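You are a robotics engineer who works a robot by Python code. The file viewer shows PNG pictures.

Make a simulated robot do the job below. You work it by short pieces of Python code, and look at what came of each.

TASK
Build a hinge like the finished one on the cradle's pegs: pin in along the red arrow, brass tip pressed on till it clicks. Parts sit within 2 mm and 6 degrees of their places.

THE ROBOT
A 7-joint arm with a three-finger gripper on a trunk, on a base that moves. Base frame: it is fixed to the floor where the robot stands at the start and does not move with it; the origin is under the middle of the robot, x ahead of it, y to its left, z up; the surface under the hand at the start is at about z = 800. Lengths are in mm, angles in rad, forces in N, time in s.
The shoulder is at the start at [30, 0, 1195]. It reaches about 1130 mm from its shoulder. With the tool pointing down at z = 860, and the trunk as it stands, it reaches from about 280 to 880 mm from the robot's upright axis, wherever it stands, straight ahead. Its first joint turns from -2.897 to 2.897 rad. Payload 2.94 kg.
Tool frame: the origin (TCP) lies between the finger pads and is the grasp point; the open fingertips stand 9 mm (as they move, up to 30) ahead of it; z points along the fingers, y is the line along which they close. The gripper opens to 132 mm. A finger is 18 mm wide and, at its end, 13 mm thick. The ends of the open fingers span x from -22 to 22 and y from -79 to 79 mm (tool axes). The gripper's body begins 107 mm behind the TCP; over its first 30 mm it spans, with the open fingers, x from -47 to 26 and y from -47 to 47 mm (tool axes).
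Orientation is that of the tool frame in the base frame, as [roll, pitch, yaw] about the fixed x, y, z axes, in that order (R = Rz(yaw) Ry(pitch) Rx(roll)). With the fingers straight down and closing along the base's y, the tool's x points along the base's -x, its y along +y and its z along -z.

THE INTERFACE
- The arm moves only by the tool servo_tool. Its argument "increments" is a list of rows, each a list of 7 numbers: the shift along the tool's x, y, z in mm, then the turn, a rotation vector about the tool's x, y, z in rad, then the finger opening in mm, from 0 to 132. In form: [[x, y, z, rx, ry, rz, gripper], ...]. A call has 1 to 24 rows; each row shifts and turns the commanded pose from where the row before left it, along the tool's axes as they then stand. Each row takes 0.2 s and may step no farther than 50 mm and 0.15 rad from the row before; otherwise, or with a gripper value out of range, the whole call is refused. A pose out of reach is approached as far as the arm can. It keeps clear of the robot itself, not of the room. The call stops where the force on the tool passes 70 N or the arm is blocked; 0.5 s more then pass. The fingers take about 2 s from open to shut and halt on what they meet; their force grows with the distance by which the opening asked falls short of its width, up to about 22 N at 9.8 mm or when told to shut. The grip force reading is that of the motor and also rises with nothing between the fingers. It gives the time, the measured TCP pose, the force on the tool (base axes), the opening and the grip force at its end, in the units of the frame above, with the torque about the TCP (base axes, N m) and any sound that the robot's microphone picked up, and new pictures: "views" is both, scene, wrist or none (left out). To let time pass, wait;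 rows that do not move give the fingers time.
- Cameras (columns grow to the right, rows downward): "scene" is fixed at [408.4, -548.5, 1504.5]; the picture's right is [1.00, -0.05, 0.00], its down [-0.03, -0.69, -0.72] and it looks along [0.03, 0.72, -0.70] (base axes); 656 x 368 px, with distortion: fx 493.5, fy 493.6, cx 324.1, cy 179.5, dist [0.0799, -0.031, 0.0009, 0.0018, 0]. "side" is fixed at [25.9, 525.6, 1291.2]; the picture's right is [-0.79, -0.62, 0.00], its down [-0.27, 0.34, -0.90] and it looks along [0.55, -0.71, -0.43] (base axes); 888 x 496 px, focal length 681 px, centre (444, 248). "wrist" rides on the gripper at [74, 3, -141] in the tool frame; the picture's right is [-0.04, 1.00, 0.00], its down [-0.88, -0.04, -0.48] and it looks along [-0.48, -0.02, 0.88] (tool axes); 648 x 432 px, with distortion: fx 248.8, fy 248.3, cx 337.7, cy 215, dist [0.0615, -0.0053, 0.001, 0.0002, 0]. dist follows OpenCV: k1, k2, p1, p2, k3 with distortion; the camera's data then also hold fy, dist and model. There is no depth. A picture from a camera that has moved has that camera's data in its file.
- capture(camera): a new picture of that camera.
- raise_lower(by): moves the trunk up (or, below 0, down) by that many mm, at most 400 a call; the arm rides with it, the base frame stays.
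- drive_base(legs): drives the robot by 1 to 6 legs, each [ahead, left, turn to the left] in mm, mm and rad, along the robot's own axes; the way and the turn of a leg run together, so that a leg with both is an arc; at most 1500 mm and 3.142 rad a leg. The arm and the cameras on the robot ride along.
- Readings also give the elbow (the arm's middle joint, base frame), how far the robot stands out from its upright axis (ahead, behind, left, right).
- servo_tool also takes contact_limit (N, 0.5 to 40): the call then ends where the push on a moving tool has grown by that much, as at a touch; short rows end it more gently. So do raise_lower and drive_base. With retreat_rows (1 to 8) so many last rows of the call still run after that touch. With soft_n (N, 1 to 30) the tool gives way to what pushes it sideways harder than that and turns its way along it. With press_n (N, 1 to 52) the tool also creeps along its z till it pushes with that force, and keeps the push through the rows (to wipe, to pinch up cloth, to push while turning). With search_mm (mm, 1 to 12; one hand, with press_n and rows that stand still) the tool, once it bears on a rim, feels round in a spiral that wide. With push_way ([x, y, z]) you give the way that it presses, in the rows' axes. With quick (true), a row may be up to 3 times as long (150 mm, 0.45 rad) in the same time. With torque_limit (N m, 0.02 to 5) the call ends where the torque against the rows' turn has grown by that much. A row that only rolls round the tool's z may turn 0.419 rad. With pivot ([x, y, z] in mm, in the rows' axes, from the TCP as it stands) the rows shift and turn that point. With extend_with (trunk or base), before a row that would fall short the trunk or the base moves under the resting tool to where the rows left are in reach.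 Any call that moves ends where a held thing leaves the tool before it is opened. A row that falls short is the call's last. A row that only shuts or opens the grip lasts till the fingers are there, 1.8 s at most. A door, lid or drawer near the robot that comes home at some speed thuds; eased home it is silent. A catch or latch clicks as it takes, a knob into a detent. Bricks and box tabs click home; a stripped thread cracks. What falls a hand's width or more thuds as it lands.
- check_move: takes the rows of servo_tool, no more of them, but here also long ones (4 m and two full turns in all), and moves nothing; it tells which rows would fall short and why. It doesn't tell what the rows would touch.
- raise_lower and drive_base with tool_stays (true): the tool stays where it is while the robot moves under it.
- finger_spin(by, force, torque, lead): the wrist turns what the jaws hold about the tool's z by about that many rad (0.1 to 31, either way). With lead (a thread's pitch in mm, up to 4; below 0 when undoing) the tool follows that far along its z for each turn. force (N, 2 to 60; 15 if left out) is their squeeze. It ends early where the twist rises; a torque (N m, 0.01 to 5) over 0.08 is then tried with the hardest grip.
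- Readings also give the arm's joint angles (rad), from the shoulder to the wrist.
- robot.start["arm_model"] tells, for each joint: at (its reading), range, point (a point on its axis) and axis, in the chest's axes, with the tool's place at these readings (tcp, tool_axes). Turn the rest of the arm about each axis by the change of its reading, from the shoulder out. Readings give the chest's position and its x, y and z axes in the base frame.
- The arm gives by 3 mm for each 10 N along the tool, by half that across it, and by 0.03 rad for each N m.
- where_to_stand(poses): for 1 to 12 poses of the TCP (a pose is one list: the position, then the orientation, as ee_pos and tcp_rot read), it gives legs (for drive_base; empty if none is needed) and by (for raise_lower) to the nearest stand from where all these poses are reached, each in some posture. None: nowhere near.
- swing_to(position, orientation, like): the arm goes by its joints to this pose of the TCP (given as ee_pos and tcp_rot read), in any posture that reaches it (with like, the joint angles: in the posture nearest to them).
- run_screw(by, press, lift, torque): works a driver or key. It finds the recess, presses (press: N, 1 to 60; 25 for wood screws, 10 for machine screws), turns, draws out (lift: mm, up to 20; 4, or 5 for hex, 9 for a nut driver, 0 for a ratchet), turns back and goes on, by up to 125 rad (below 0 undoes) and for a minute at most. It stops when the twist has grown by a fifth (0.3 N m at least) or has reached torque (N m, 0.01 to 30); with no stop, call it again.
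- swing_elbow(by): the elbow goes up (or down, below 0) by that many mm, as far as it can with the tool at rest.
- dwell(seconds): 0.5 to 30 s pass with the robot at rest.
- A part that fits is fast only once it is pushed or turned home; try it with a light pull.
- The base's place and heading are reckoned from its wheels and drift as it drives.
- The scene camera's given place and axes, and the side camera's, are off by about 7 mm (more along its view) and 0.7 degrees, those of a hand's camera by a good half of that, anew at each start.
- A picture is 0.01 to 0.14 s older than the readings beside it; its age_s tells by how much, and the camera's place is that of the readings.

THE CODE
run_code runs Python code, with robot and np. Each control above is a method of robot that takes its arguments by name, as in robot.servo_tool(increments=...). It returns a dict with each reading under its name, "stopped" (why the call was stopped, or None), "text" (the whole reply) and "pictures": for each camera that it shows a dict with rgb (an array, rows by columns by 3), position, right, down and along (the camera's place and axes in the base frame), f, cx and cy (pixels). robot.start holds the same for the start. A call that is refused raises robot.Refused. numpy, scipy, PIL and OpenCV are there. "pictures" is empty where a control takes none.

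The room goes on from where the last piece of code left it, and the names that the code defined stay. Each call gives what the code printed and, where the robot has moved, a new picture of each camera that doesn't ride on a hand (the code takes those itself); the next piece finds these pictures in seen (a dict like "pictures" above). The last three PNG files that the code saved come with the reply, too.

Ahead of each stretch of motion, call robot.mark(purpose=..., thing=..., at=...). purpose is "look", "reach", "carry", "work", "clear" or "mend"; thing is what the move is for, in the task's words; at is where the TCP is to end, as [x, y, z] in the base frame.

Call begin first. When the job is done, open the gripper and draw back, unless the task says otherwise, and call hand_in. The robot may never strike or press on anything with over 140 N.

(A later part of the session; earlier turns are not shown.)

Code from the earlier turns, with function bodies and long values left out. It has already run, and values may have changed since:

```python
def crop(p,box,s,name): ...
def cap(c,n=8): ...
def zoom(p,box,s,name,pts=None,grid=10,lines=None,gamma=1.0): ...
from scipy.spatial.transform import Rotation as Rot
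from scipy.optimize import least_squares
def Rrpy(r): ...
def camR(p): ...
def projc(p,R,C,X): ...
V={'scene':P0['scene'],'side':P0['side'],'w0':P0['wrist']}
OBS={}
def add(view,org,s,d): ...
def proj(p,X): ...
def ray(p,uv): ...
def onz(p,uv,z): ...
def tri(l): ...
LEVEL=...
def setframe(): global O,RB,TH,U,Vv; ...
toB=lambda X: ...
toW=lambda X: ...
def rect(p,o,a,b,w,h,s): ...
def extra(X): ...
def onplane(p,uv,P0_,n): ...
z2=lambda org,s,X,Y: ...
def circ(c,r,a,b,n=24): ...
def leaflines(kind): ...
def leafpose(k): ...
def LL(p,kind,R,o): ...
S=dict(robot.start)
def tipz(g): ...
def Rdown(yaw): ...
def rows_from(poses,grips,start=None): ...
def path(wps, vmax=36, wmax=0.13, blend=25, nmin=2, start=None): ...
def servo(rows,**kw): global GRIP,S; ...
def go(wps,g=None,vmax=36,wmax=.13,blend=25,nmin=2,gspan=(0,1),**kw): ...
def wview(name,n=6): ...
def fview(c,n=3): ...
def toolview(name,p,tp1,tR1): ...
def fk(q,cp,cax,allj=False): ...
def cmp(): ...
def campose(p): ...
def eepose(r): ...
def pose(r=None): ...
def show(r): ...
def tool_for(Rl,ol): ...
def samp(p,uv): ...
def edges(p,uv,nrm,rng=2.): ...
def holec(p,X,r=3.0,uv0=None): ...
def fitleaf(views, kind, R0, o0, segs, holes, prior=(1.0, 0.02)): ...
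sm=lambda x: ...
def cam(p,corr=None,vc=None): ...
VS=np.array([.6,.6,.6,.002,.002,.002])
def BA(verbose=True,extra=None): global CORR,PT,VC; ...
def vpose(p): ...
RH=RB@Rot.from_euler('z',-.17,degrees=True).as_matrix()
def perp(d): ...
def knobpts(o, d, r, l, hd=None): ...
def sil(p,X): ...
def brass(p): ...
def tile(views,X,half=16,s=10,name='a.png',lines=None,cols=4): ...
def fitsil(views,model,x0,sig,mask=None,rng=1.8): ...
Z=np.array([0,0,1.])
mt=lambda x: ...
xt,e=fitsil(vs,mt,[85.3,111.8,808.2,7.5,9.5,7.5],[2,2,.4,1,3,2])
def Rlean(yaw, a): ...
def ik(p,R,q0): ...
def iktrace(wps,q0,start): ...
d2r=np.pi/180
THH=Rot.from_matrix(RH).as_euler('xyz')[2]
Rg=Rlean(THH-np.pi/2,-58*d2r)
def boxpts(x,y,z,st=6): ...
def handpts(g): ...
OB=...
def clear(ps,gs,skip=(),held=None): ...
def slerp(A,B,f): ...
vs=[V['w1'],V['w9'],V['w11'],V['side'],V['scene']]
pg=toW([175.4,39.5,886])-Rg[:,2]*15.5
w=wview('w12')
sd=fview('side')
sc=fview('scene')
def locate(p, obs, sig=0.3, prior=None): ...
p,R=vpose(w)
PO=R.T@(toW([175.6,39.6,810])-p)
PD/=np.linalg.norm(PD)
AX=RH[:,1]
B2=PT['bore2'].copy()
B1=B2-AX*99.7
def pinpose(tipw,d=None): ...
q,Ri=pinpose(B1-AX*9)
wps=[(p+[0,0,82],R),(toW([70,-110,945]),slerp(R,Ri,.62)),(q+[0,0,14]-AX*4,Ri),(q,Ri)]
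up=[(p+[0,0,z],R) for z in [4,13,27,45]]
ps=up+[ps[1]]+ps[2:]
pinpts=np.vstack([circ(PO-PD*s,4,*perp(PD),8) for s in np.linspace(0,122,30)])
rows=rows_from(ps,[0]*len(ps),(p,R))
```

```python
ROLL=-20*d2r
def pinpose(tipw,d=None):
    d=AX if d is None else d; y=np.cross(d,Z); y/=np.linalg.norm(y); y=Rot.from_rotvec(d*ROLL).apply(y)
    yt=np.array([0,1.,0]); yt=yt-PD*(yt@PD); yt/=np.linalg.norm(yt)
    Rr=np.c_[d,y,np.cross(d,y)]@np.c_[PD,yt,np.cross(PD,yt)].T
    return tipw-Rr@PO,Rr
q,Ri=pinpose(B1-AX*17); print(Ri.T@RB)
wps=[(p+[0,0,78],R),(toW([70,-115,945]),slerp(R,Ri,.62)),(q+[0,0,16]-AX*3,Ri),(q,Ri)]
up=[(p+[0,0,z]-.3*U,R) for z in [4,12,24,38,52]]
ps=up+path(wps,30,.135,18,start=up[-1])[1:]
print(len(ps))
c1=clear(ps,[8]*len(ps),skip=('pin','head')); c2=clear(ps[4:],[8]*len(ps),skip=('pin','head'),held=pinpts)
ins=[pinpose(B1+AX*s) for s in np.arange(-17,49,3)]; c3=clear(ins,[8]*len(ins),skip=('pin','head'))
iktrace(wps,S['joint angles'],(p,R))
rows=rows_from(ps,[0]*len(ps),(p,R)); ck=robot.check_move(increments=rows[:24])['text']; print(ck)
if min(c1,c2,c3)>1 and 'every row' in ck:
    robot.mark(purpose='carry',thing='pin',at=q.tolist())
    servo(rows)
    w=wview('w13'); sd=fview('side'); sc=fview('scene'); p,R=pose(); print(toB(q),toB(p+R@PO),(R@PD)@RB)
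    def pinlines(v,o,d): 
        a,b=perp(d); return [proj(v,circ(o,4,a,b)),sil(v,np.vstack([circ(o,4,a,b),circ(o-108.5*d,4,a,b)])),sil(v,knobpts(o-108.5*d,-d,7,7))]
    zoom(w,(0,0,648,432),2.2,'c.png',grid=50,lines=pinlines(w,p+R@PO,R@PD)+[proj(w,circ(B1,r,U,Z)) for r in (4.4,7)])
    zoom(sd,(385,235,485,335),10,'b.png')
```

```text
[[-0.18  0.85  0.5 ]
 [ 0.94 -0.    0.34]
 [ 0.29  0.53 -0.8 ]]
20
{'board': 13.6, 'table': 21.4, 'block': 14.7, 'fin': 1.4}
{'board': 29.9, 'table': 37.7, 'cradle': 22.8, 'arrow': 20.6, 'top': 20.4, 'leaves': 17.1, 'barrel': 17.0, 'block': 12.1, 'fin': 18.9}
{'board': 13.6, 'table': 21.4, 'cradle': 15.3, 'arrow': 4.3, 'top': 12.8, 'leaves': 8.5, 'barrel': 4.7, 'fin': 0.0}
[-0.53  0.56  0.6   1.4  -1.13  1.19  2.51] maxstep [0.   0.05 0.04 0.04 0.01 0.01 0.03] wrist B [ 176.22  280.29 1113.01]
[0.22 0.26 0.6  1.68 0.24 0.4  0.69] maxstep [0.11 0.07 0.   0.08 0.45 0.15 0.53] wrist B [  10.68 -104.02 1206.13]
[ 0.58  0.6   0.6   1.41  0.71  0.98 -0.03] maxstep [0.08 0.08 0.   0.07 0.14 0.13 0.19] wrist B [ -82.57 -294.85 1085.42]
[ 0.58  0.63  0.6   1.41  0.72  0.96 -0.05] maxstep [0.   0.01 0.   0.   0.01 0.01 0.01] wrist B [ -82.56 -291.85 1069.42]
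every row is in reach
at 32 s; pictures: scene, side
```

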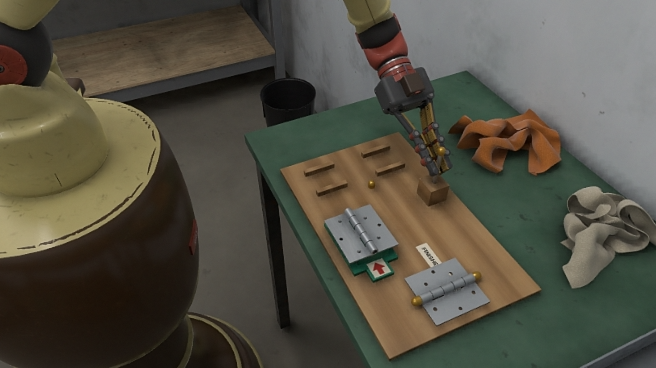

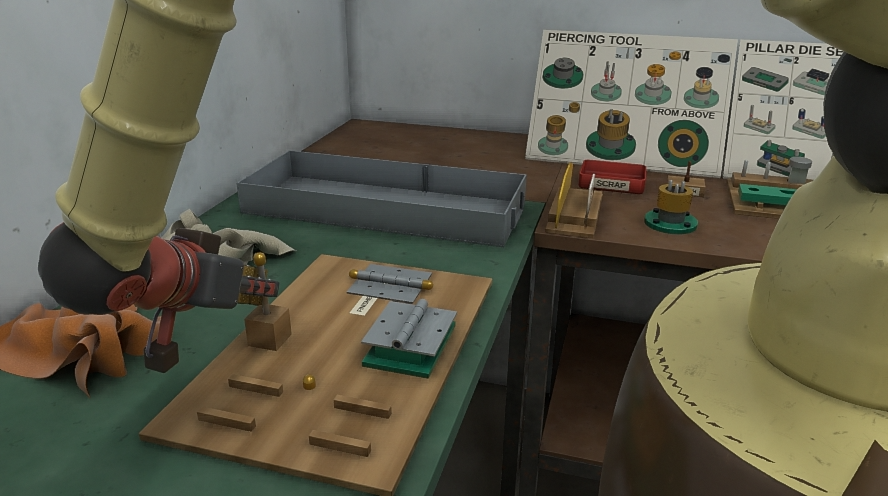

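```python
OB.pop('fin'); fa=(PT['Fc1']+PT['Fc4'])/2+[0,0,4]-9*U; fb=(PT['Fc2']+PT['Fc3'])/2+[0,0,4]+7*U; print(toB(fa),toB(fb))
def finclear(ps,g):
    X=np.vstack([handpts(g)@Q.T+a for a,Q in ps]); t=np.clip((X-fa)@(fb-fa)/((fb-fa)@(fb-fa)),0,1); d=np.linalg.norm(X-fa-t[:,None]*(fb-fa),axis=1).min()-7; print('fin',d); return d
ROLL=-22*d2r
p,R=vpose(V['w12'])
q,Ri=pinpose(B1-AX*17)
Rm=slerp(R,Rlean(THH-np.pi/2,32*d2r),.66)
wps=[(p+[0,0,78],R),(toW([85,-115,940]),Rm),(q+[0,0,16]-AX*3,Ri),(q,Ri)]
ps=up+path(wps,30,.135,18,start=up[-1])[1:]
print(len(ps))
c1=clear(ps,[8]*len(ps),skip=('pin','head')); c2=clear(ps[4:],[8]*len(ps),skip=('pin','head'),held=pinpts)
ins=[pinpose(B1+AX*s) for s in np.arange(-17,49,1.5)]; c3=clear(ins,[8]*len(ins),skip=('pin','head')); c4=finclear(ps+ins,8)
iktrace(wps,S['joint angles'],(p,R))
rows=rows_from(ps,[0]*len(ps),(p,R)); ck=robot.check_move(increments=rows[:24])['text']; print(ck)
def pinlines(v,o,d): 
    a,b=perp(d); return [proj(v,circ(o,4,a,b)),sil(v,np.vstack([circ(o,4,a,b),circ(o-108.5*d,4,a,b)])),sil(v,knobpts(o-108.5*d,-d,7,7))]
if min(c1,c2,c3,c4)>3 and 'every row' in ck:
    robot.mark(purpose='carry',thing='pin',at=q.tolist())
    servo(rows)
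    w=wview('w13'); sd=fview('side'); sc=fview('scene'); p,R=pose(); print(toB(q),toB(p+R@PO),(R@PD)@RB)
    zoom(w,(0,0,648,432),2.2,'c.png',grid=50,lines=pinlines(w,p+R@PO,R@PD)+[proj(w,circ(B1,r,U,Z)) for r in (4.4,7)])
    zoom(sd,(385,235,485,335),10,'b.png')
```

```text
[  21.04 -143.77  816.8 ] [ 136.45 -143.69  817.02]
20
{'board': 13.3, 'table': 21.1, 'block': 14.7}
{'board': 29.9, 'table': 37.7, 'cradle': 22.8, 'arrow': 20.6, 'top': 20.4, 'leaves': 17.1, 'barrel': 17.0, 'block': 12.1}
{'board': 13.3, 'table': 21.1, 'cradle': 14.1, 'arrow': 4.0, 'top': 12.0, 'leaves': 7.9, 'barrel': 3.2}
fin 3.4346957375390765
[-0.53  0.56  0.6   1.4  -1.13  1.19  2.51] maxstep [0.   0.05 0.04 0.04 0.01 0.01 0.03] wrist B [ 176.22  280.29 1113.01]
[0.17 0.38 0.6  1.44 0.03 0.73 0.99] maxstep [0.1  0.06 0.   0.05 0.23 0.13 0.29] wrist B [  85.02 -121.19 1207.94]
[ 0.59  0.6   0.6   1.43  0.74  0.98 -0.09] maxstep [0.07 0.05 0.   0.02 0.16 0.08 0.22] wrist B [ -90.42 -294.82 1082.4 ]
[ 0.59  0.63  0.6   1.42  0.76  0.96 -0.11] maxstep [0.   0.01 0.   0.   0.01 0.01 0.01] wrist B [ -90.41 -291.82 1066.4 ]
every row is in reach
t 36.6 stop None posB [  -6.71 -148.12  855.29] F_B [ 0.19 -0.08  0.  ] T_B [ 0.01 -0.02  0.03] gap 7.7 grip 21.9 q [0.586, 0.67, 0.48, 1.539, 0.782, 0.927, -0.138] {}
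[  -4.61 -150.84  855.24] [ -0.93 -64.35 843.48] [0.01 1.   0.  ]
at 37 s; pictures: scene, side, c.png, b.png
```

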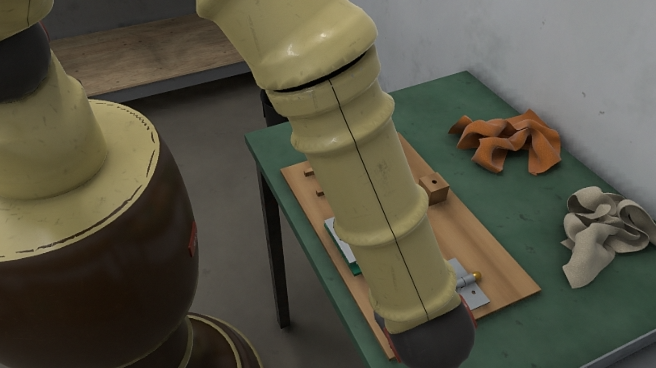

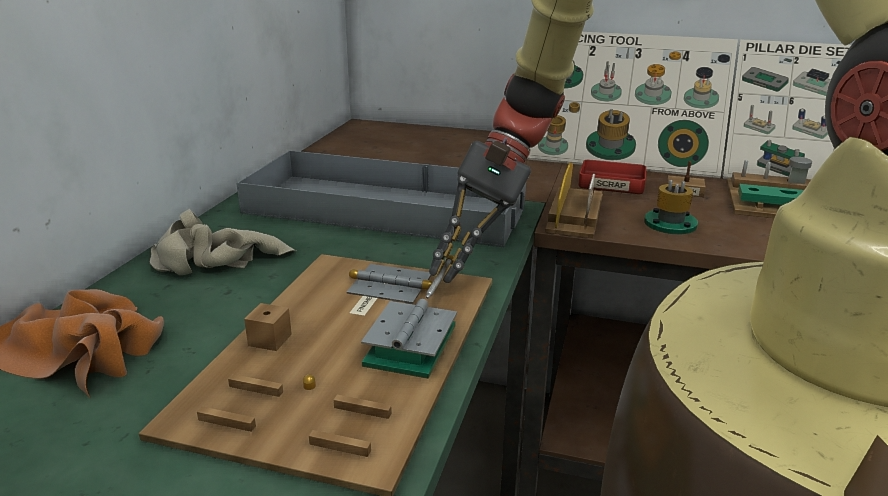

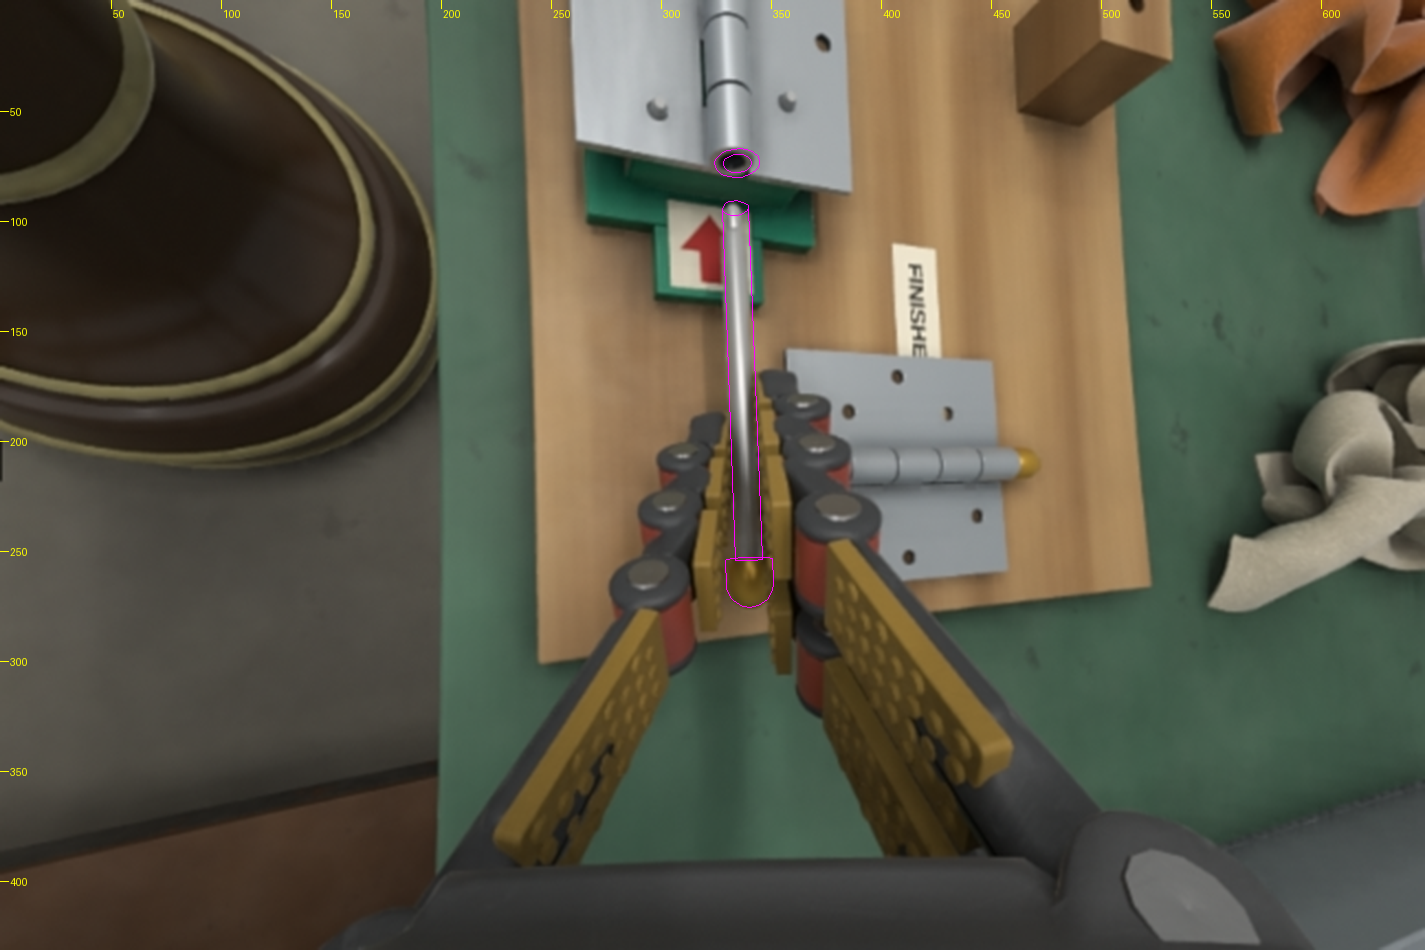

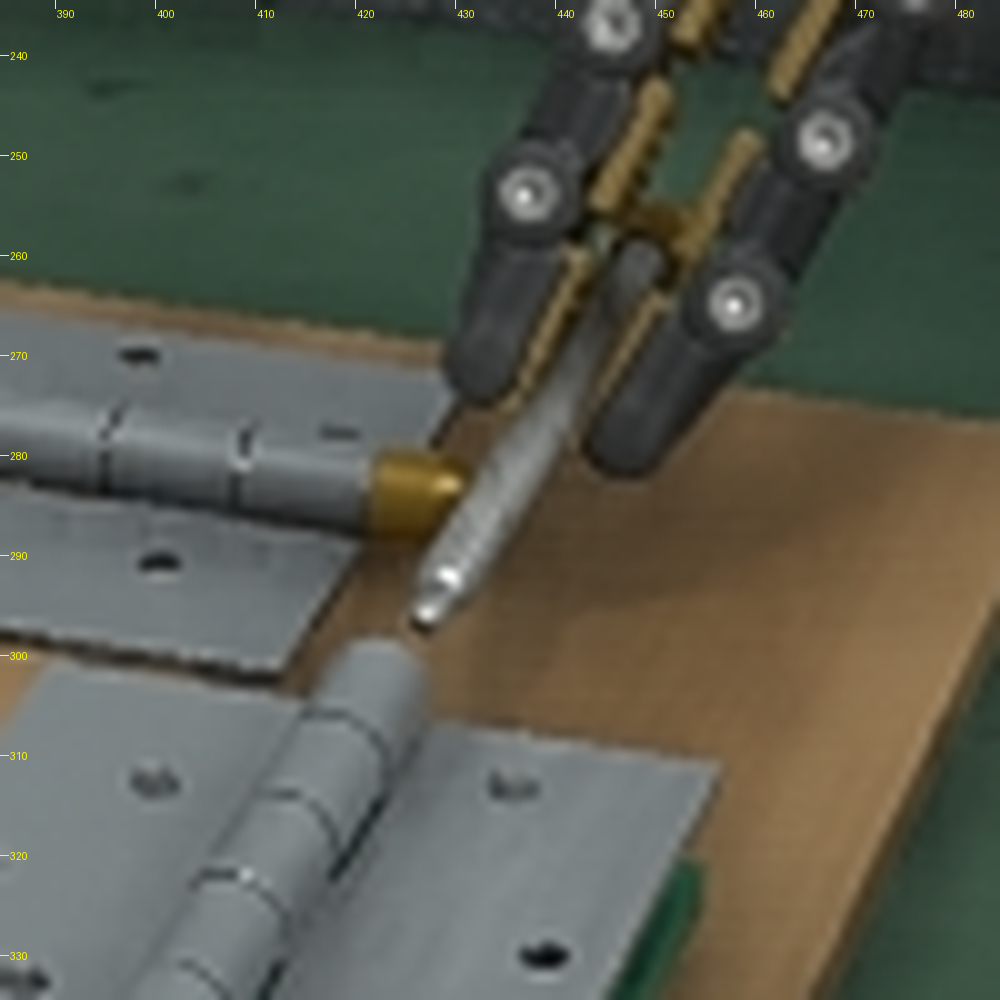

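```python
zoom(w,(250,0,400,145),9,'a.png')
obs=[(PT[n],holec(w,PT[n])[0]) for n in ['Fh1','Fh2','Fh3','Fh5','Fh6','HBh']]
obs+=[(PT[n],z2((0,0),2.2,*xy)) for n,xy in dict(b1=(539,664),b4=(1151,586),Fc2=(992,361),Fc3=(1007,570)).items()]
locate(w,obs,prior=VS*1.5)
p,R=vpose(w); print(toB(p),toB(p+R@PO),(R@PD)@RB*100)
zoom(w,(305,55,365,125),16,'b.png',lines=pinlines(w,p+R@PO,R@PD)[1:2]+[proj(w,circ(B1,r,U,Z)) for r in (4.4,7)],pts=proj(w,p+R@PO))
zoom(sd,(405,250,465,320),16,'c.png',lines=pinlines(sd,p+R@PO,R@PD)[1:]+[proj(sd,circ(B1,r,U,Z)) for r in (7,)],pts=proj(sd,p+R@PO))
```

```text
locate [ 1.61 -0.52 -0.18] [1.01 0.47 2.15] res [0.03 0.08 0.88 0.09 0.2  0.15 0.25 0.39 0.29 0.44]
[  -5.19 -148.36  855.09] [  0.39 -64.57 843.37] [  0.9  100.     0.29]
at 37 s; pictures: a.png, b.png, c.png
```

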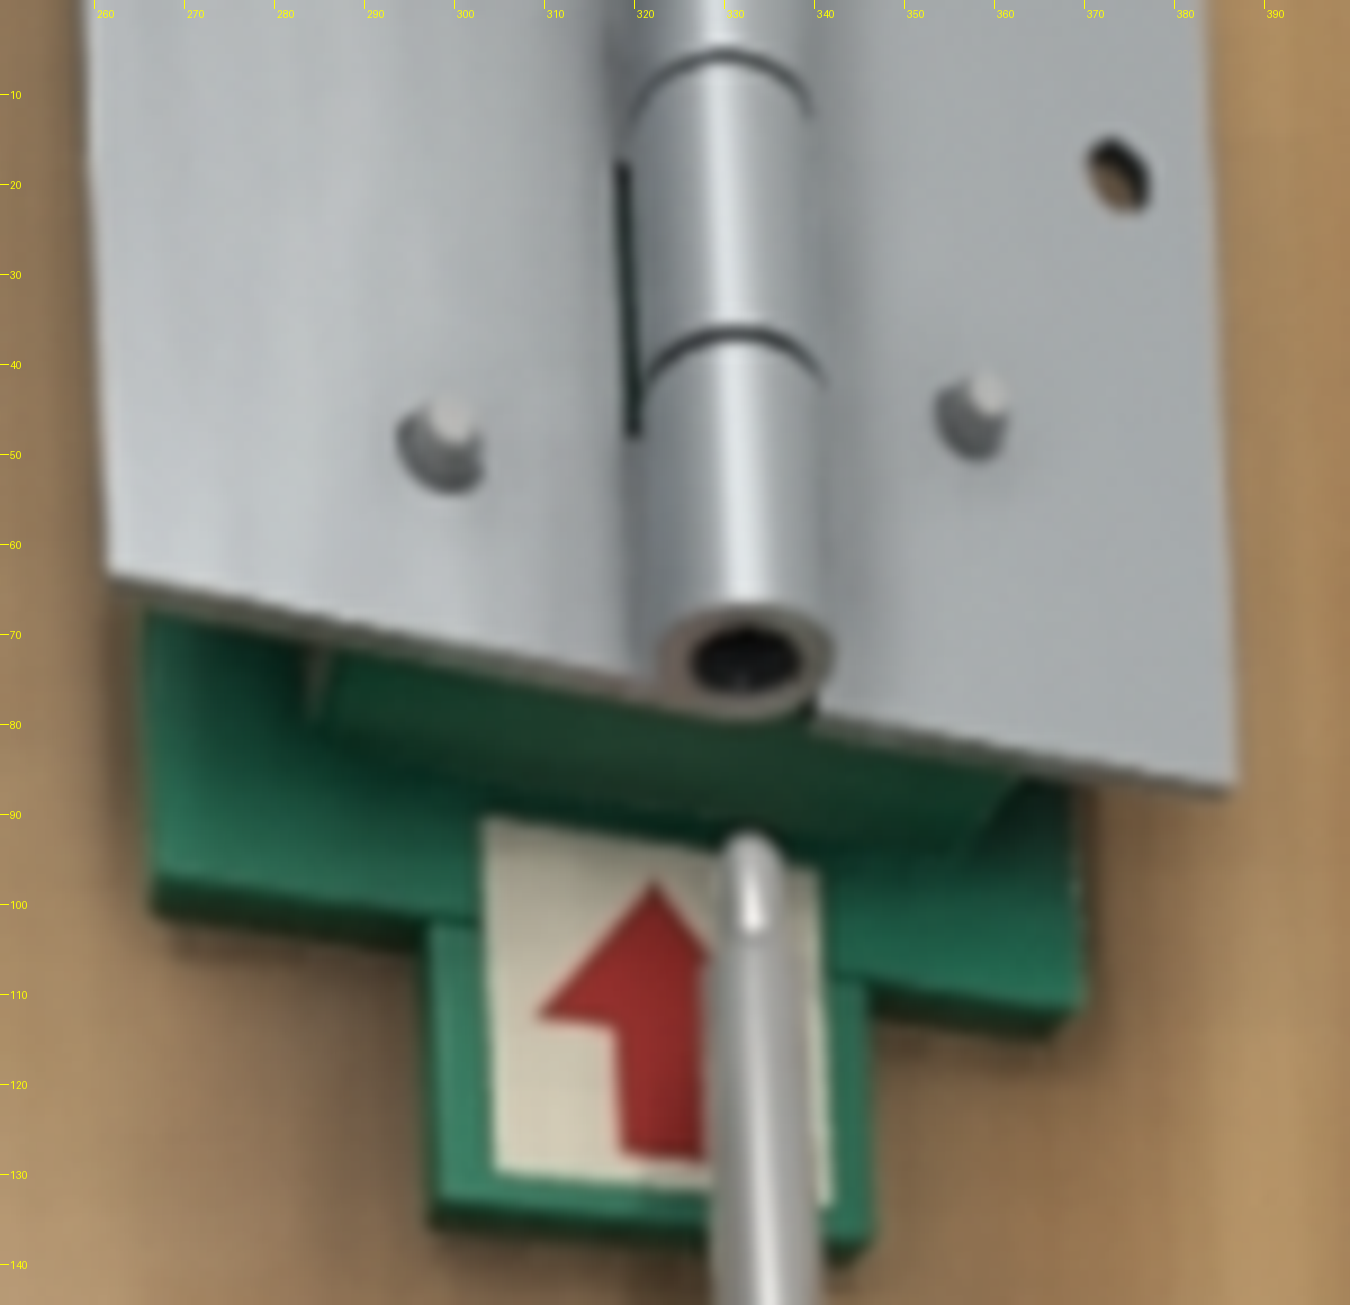

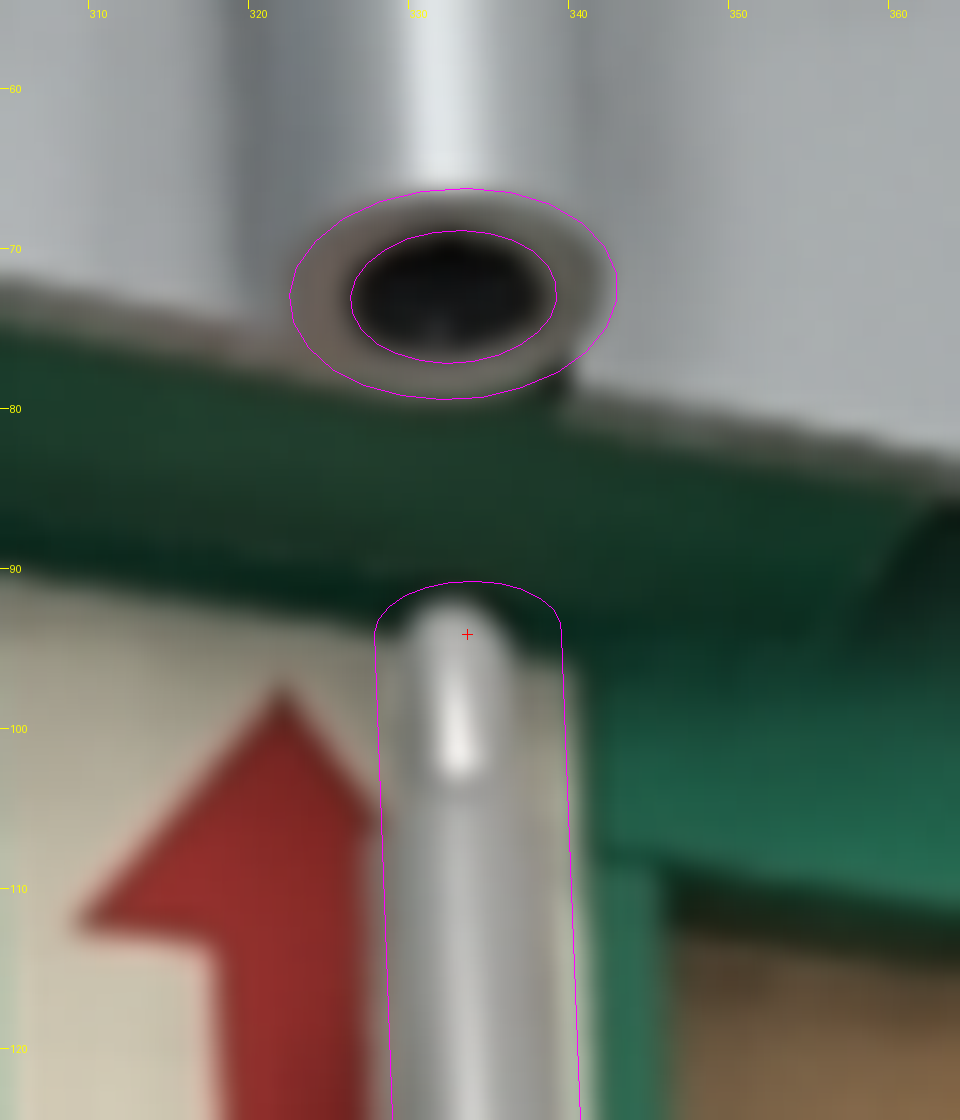

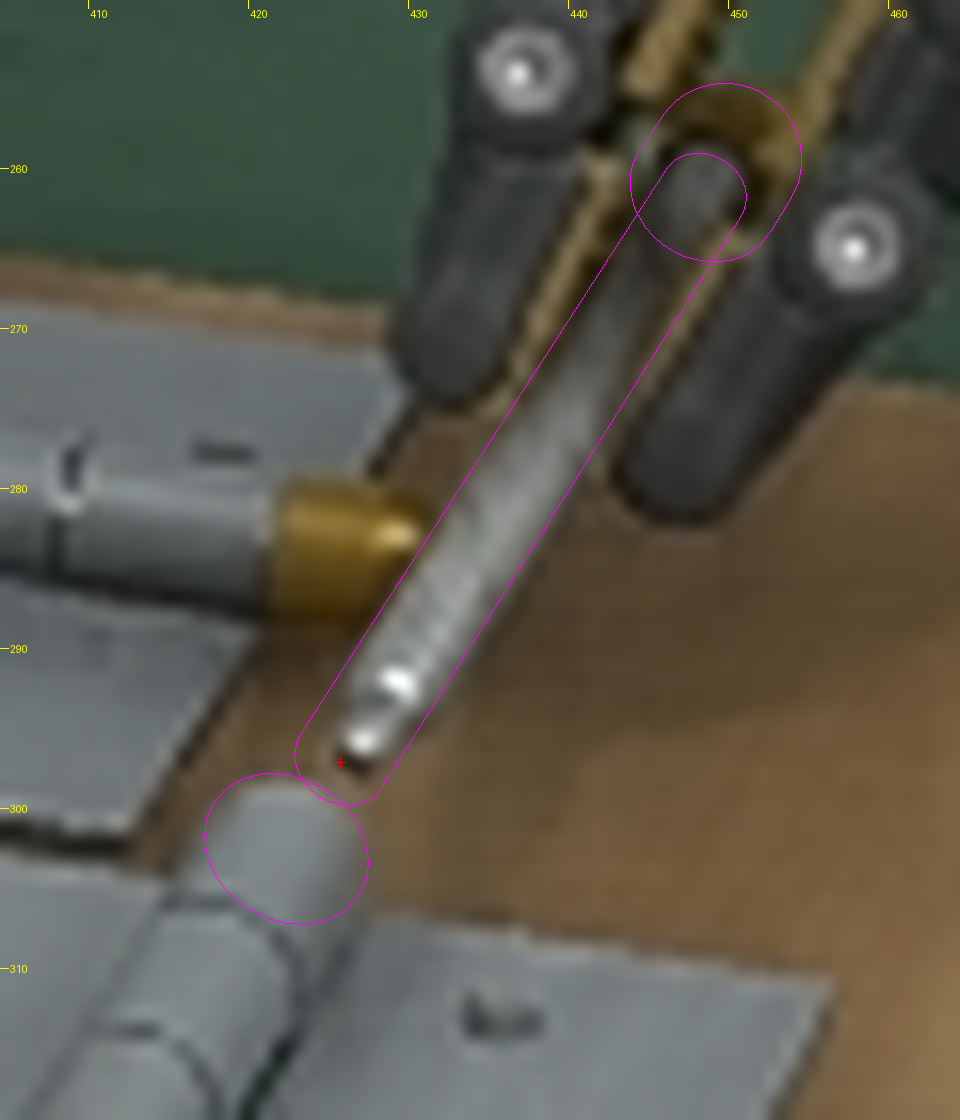

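```python
e=tri([(w,z2((305,55),16,453,615)),(sd,z2((405,250),16,356,758))]); print('end',toB(e))
b1=tri([(w,z2((305,55),16,447,295)),(V['scene'],OBS[('scene','bore1')])]); print(toB(b1),toB(onplane(w,z2((305,55),16,447,295),B1,AX)))
B1=toW([0.22,-50.05,843.27]); AX=(B2-B1)/np.linalg.norm(B2-B1)
PO=PO+[0,-.55,0]; PD=PD+[0,-.0027,0]
cur=p+R@PO; print(toB(cur),(R@PD)@RB*100,AX@RB*100)
ss=[-11,-7,-3.5,-.5,2.5,5,7.5,10.5,14.5,19,23.5,28,32.5,37,41.5,45,47.5]
ps=[(B1+AX*s-R@PO,R) for s in ss]
robot.mark(purpose='work',thing='pin',at=ps[-1][0].tolist())
servo(rows_from(ps,[0]*len(ps),(p,R)),contact_limit=6)
w=wview('w14'); sd=fview('side'); p,R=pose(); print(toB(p+R@PO))
zoom(w,(230,0,430,290),4.5,'a.png')
zoom(sd,(345,255,475,385),8,'b.png')
```

```text
end [ -0.78 -64.39 844.19]
[  2.16 -46.49 838.31] [  0.16 -50.04 843.4 ]
[ -0.12 -64.56 843.16] [  0.65 100.     0.19] [  0.6 100.    0. ]
t 40.6 stop None posB [ -5.12 -86.66 853.52] F_B [ 0.95  0.48 -0.3 ] T_B [ 0.01 -0.04 -0.01] gap 7.7 grip 21.5 q [0.522, 0.586, 0.546, 1.644, 0.883, 0.855, -0.208] {}
[ -0.56  -2.79 841.89]
at 41 s; pictures: scene, side, a.png, b.png
```

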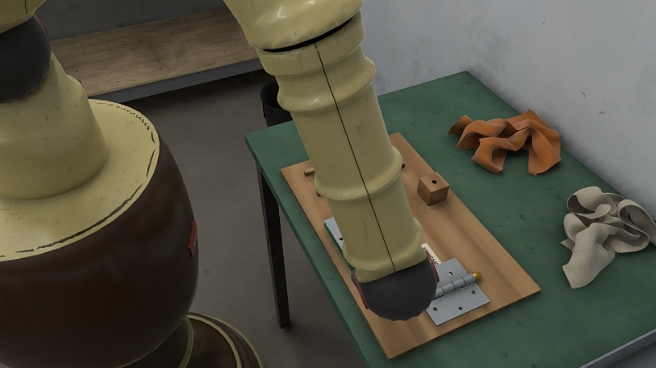

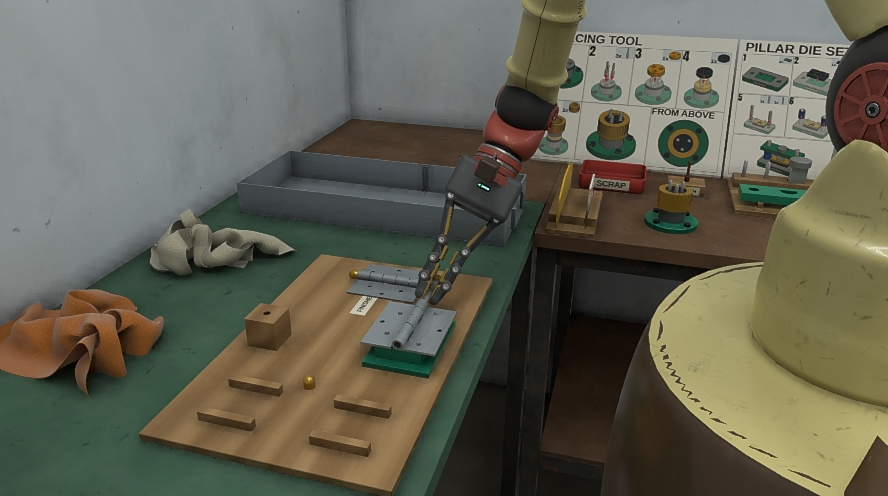

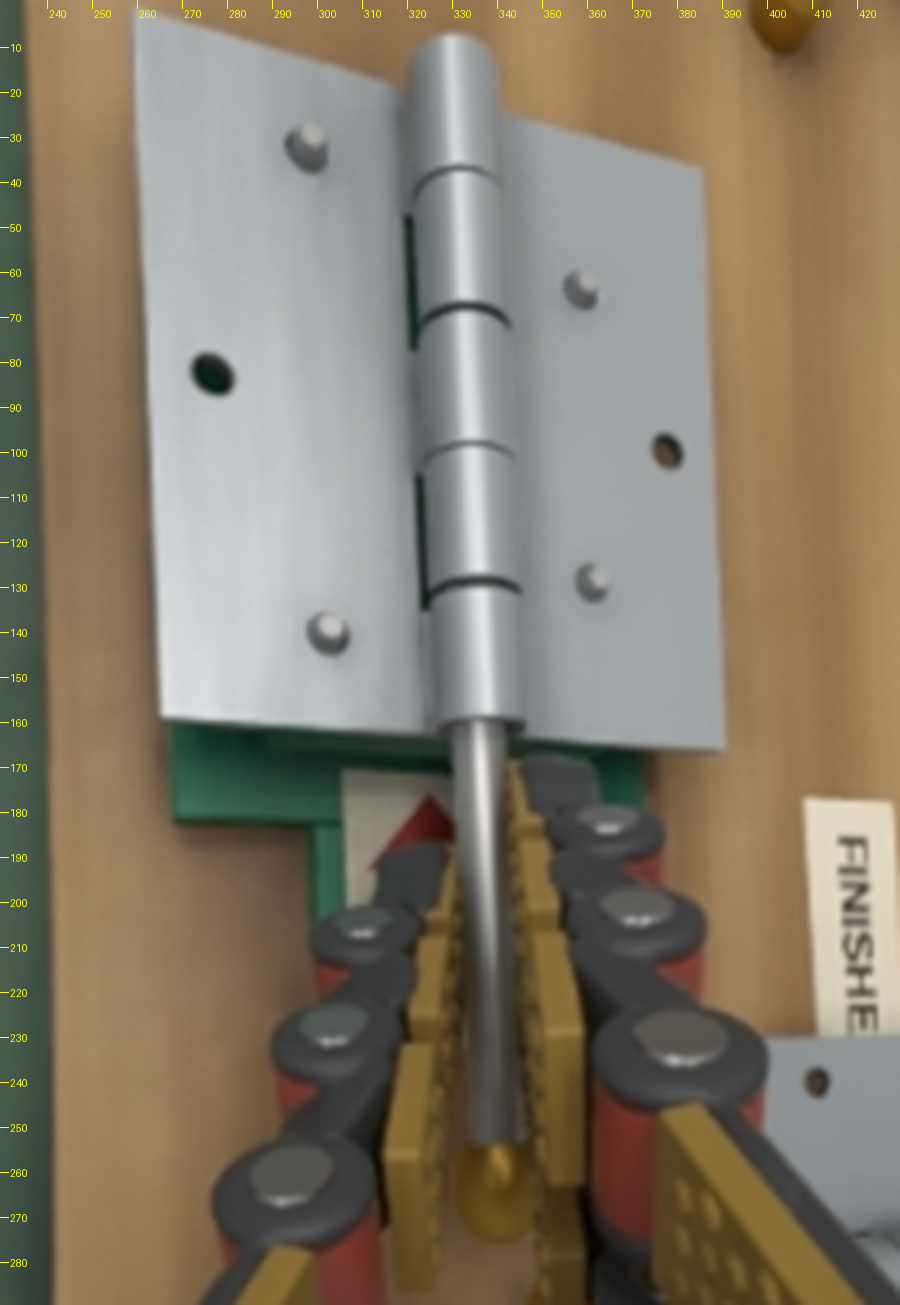

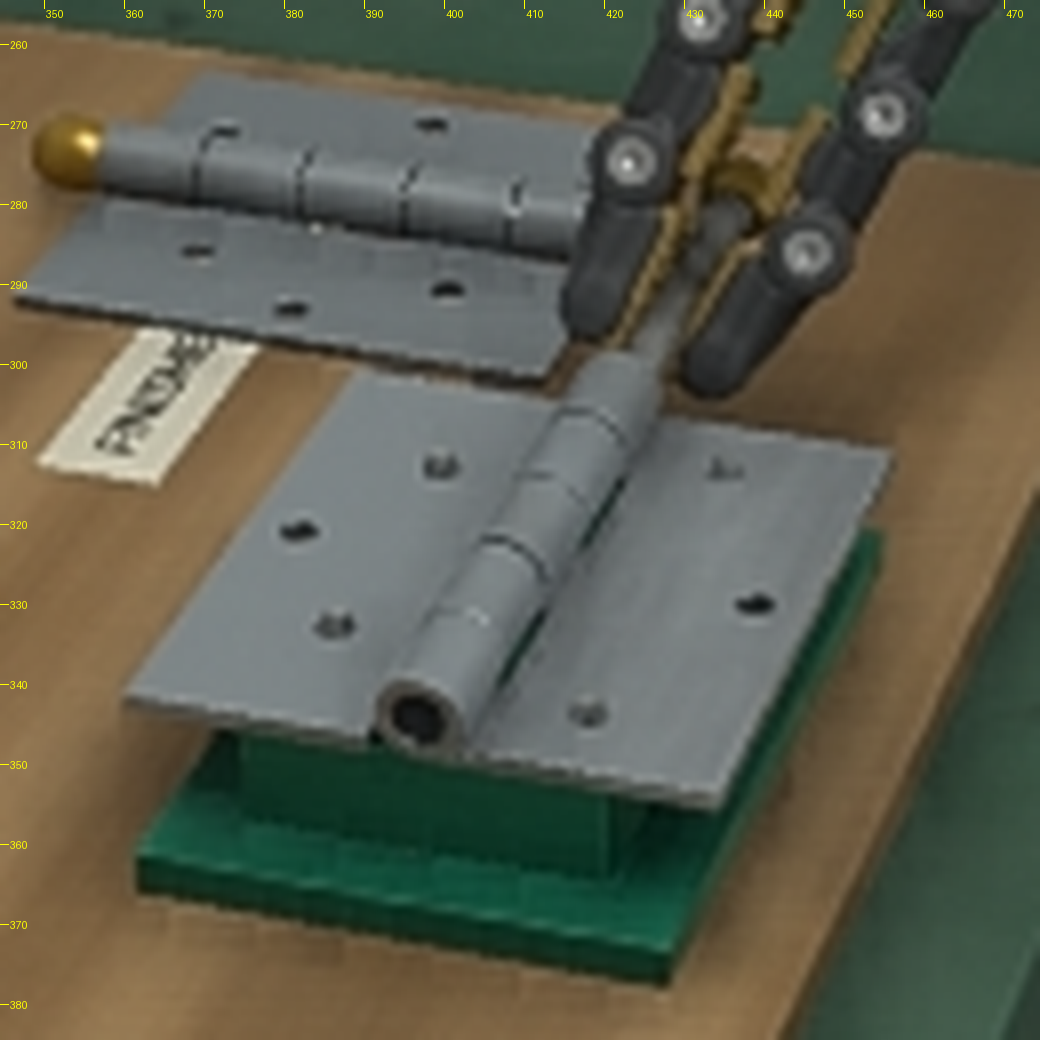

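```python
obs=[(PT[n],holec(w,PT[n])[0]) for n in ['Fh2','Fh3','HAh','HBh']]+[(PT[n],z2((230,0),4.5,*xy)) for n,xy in dict(qA1=(330,627),qA2=(312,133),qB1=(599,575),qB2=(587,280)).items()]
locate(w,obs,prior=VS*1.5); p,R=vpose(w); print(toB(p),toB(p+R@PO))
OB['pin']=np.array(((-4.3,4),(-112,-50),(838.5,847.3))); OB['head']=np.array(((-7.3,7),(-125.5,-111),(835,850.3)))
Rpush=Rdown(THH); q=toW([12.8,-147,855])
wps=[(p-R[:,2]*22+[0,0,26],R),(q+[0,0,36],slerp(R,Rpush,.85)),(q,Rpush)]
ps=path(wps,24,.135,14,start=(p,R)); n=len(ps); gs=20*(1-np.clip((np.arange(1,n+1)/n-.25)/.4,0,1)); print(n)
c1=clear(ps,gs); c2=finclear(ps,0)
if min(c1,c2)>2.5:
    robot.mark(purpose='reach',thing='pin head',at=q.tolist())
    servo([[0,0,0,0,0,0,20]]+rows_from(ps,gs,(p,R)))
    w=wview('w15'); sd=fview('side'); sc=fview('scene')
    zoom(w,(0,0,648,432),2.2,'a.png',grid=50)
    zoom(sd,(365,215,485,345),8,'b.png')
    zoom(sc,(325,215,445,325),8,'c.png')
```

```text
locate [ 0.9  -0.09  0.36] [ 0.31  0.31 -2.18] res [0.31 0.17 0.43 0.67 0.28 0.2  0.72 0.43]
[ -4.25 -86.83 853.87] [  0.5   -2.97 842.26]
16
{'board': 15.9, 'table': 23.7, 'cradle': 17.2, 'arrow': 6.6, 'top': 18.8, 'leaves': 15.2, 'barrel': 6.3, 'pin': 1.7, 'head': 0.6}
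fin 5.103632441673037
at 41 s; pictures: none, as the robot has not moved
```

```python
def capclear(ps,gs,a,b,r):
    X=np.vstack([handpts(g)@Q.T+c for (c,Q),g in zip(ps,gs)]); t=np.clip((X-a)@(b-a)/((b-a)@(b-a)+1e-9),0,1); return np.linalg.norm(X-a-t[:,None]*(b-a),axis=1).min()-r
upd=np.cross(R[:,1],AX); upd*=np.sign(upd[2])
wps=[(p+upd*44,R),(q+[0,0,36],slerp(R,Rpush,.85)),(q,Rpush)]
ps=path(wps,24,.135,14,start=(p,R)); n=len(ps); gs=20*(1-np.clip((np.arange(1,n+1)/n-.25)/.4,0,1)); print(n)
ball=toW([-.2,-118.4,842.5])
c1=clear(ps,gs,skip=('pin','head')); c2=finclear(ps,0); c3=capclear(ps,gs,B1,ball,4); c4=capclear(ps,gs,ball,ball,7); print(c3,c4)
if min(c1,c2,c3,c4)>2.5:
    robot.mark(purpose='reach',thing='pin head',at=q.tolist())
    servo([[0,0,0,0,0,0,20]]+rows_from(ps,gs,(p,R)))
    w=wview('w15'); sd=fview('side'); sc=fview('scene')
    zoom(w,(0,0,648,432),2.2,'a.png',grid=50)
    zoom(sd,(365,215,485,345),8,'b.png')
    zoom(sc,(325,215,445,325),8,'c.png')
```

```text
16
{'board': 15.7, 'table': 23.5, 'cradle': 16.0, 'arrow': 6.4, 'top': 16.7, 'leaves': 13.8, 'barrel': 4.5}
fin 5.103632441673037
5.746025098861203 3.7347554781845993
t 45.7 stop None posB [  12.55 -148.56  853.88] F_B [-0.97 -0.79 -0.2 ] T_B [-0.01 -0.02  0.02] gap 0.1 grip 18.9 q [0.278, 0.497, 0.52, 1.644, -0.003, 0.473, -0.653] {}
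at 46 s; pictures: scene, side, a.png, b.png, c.png
```

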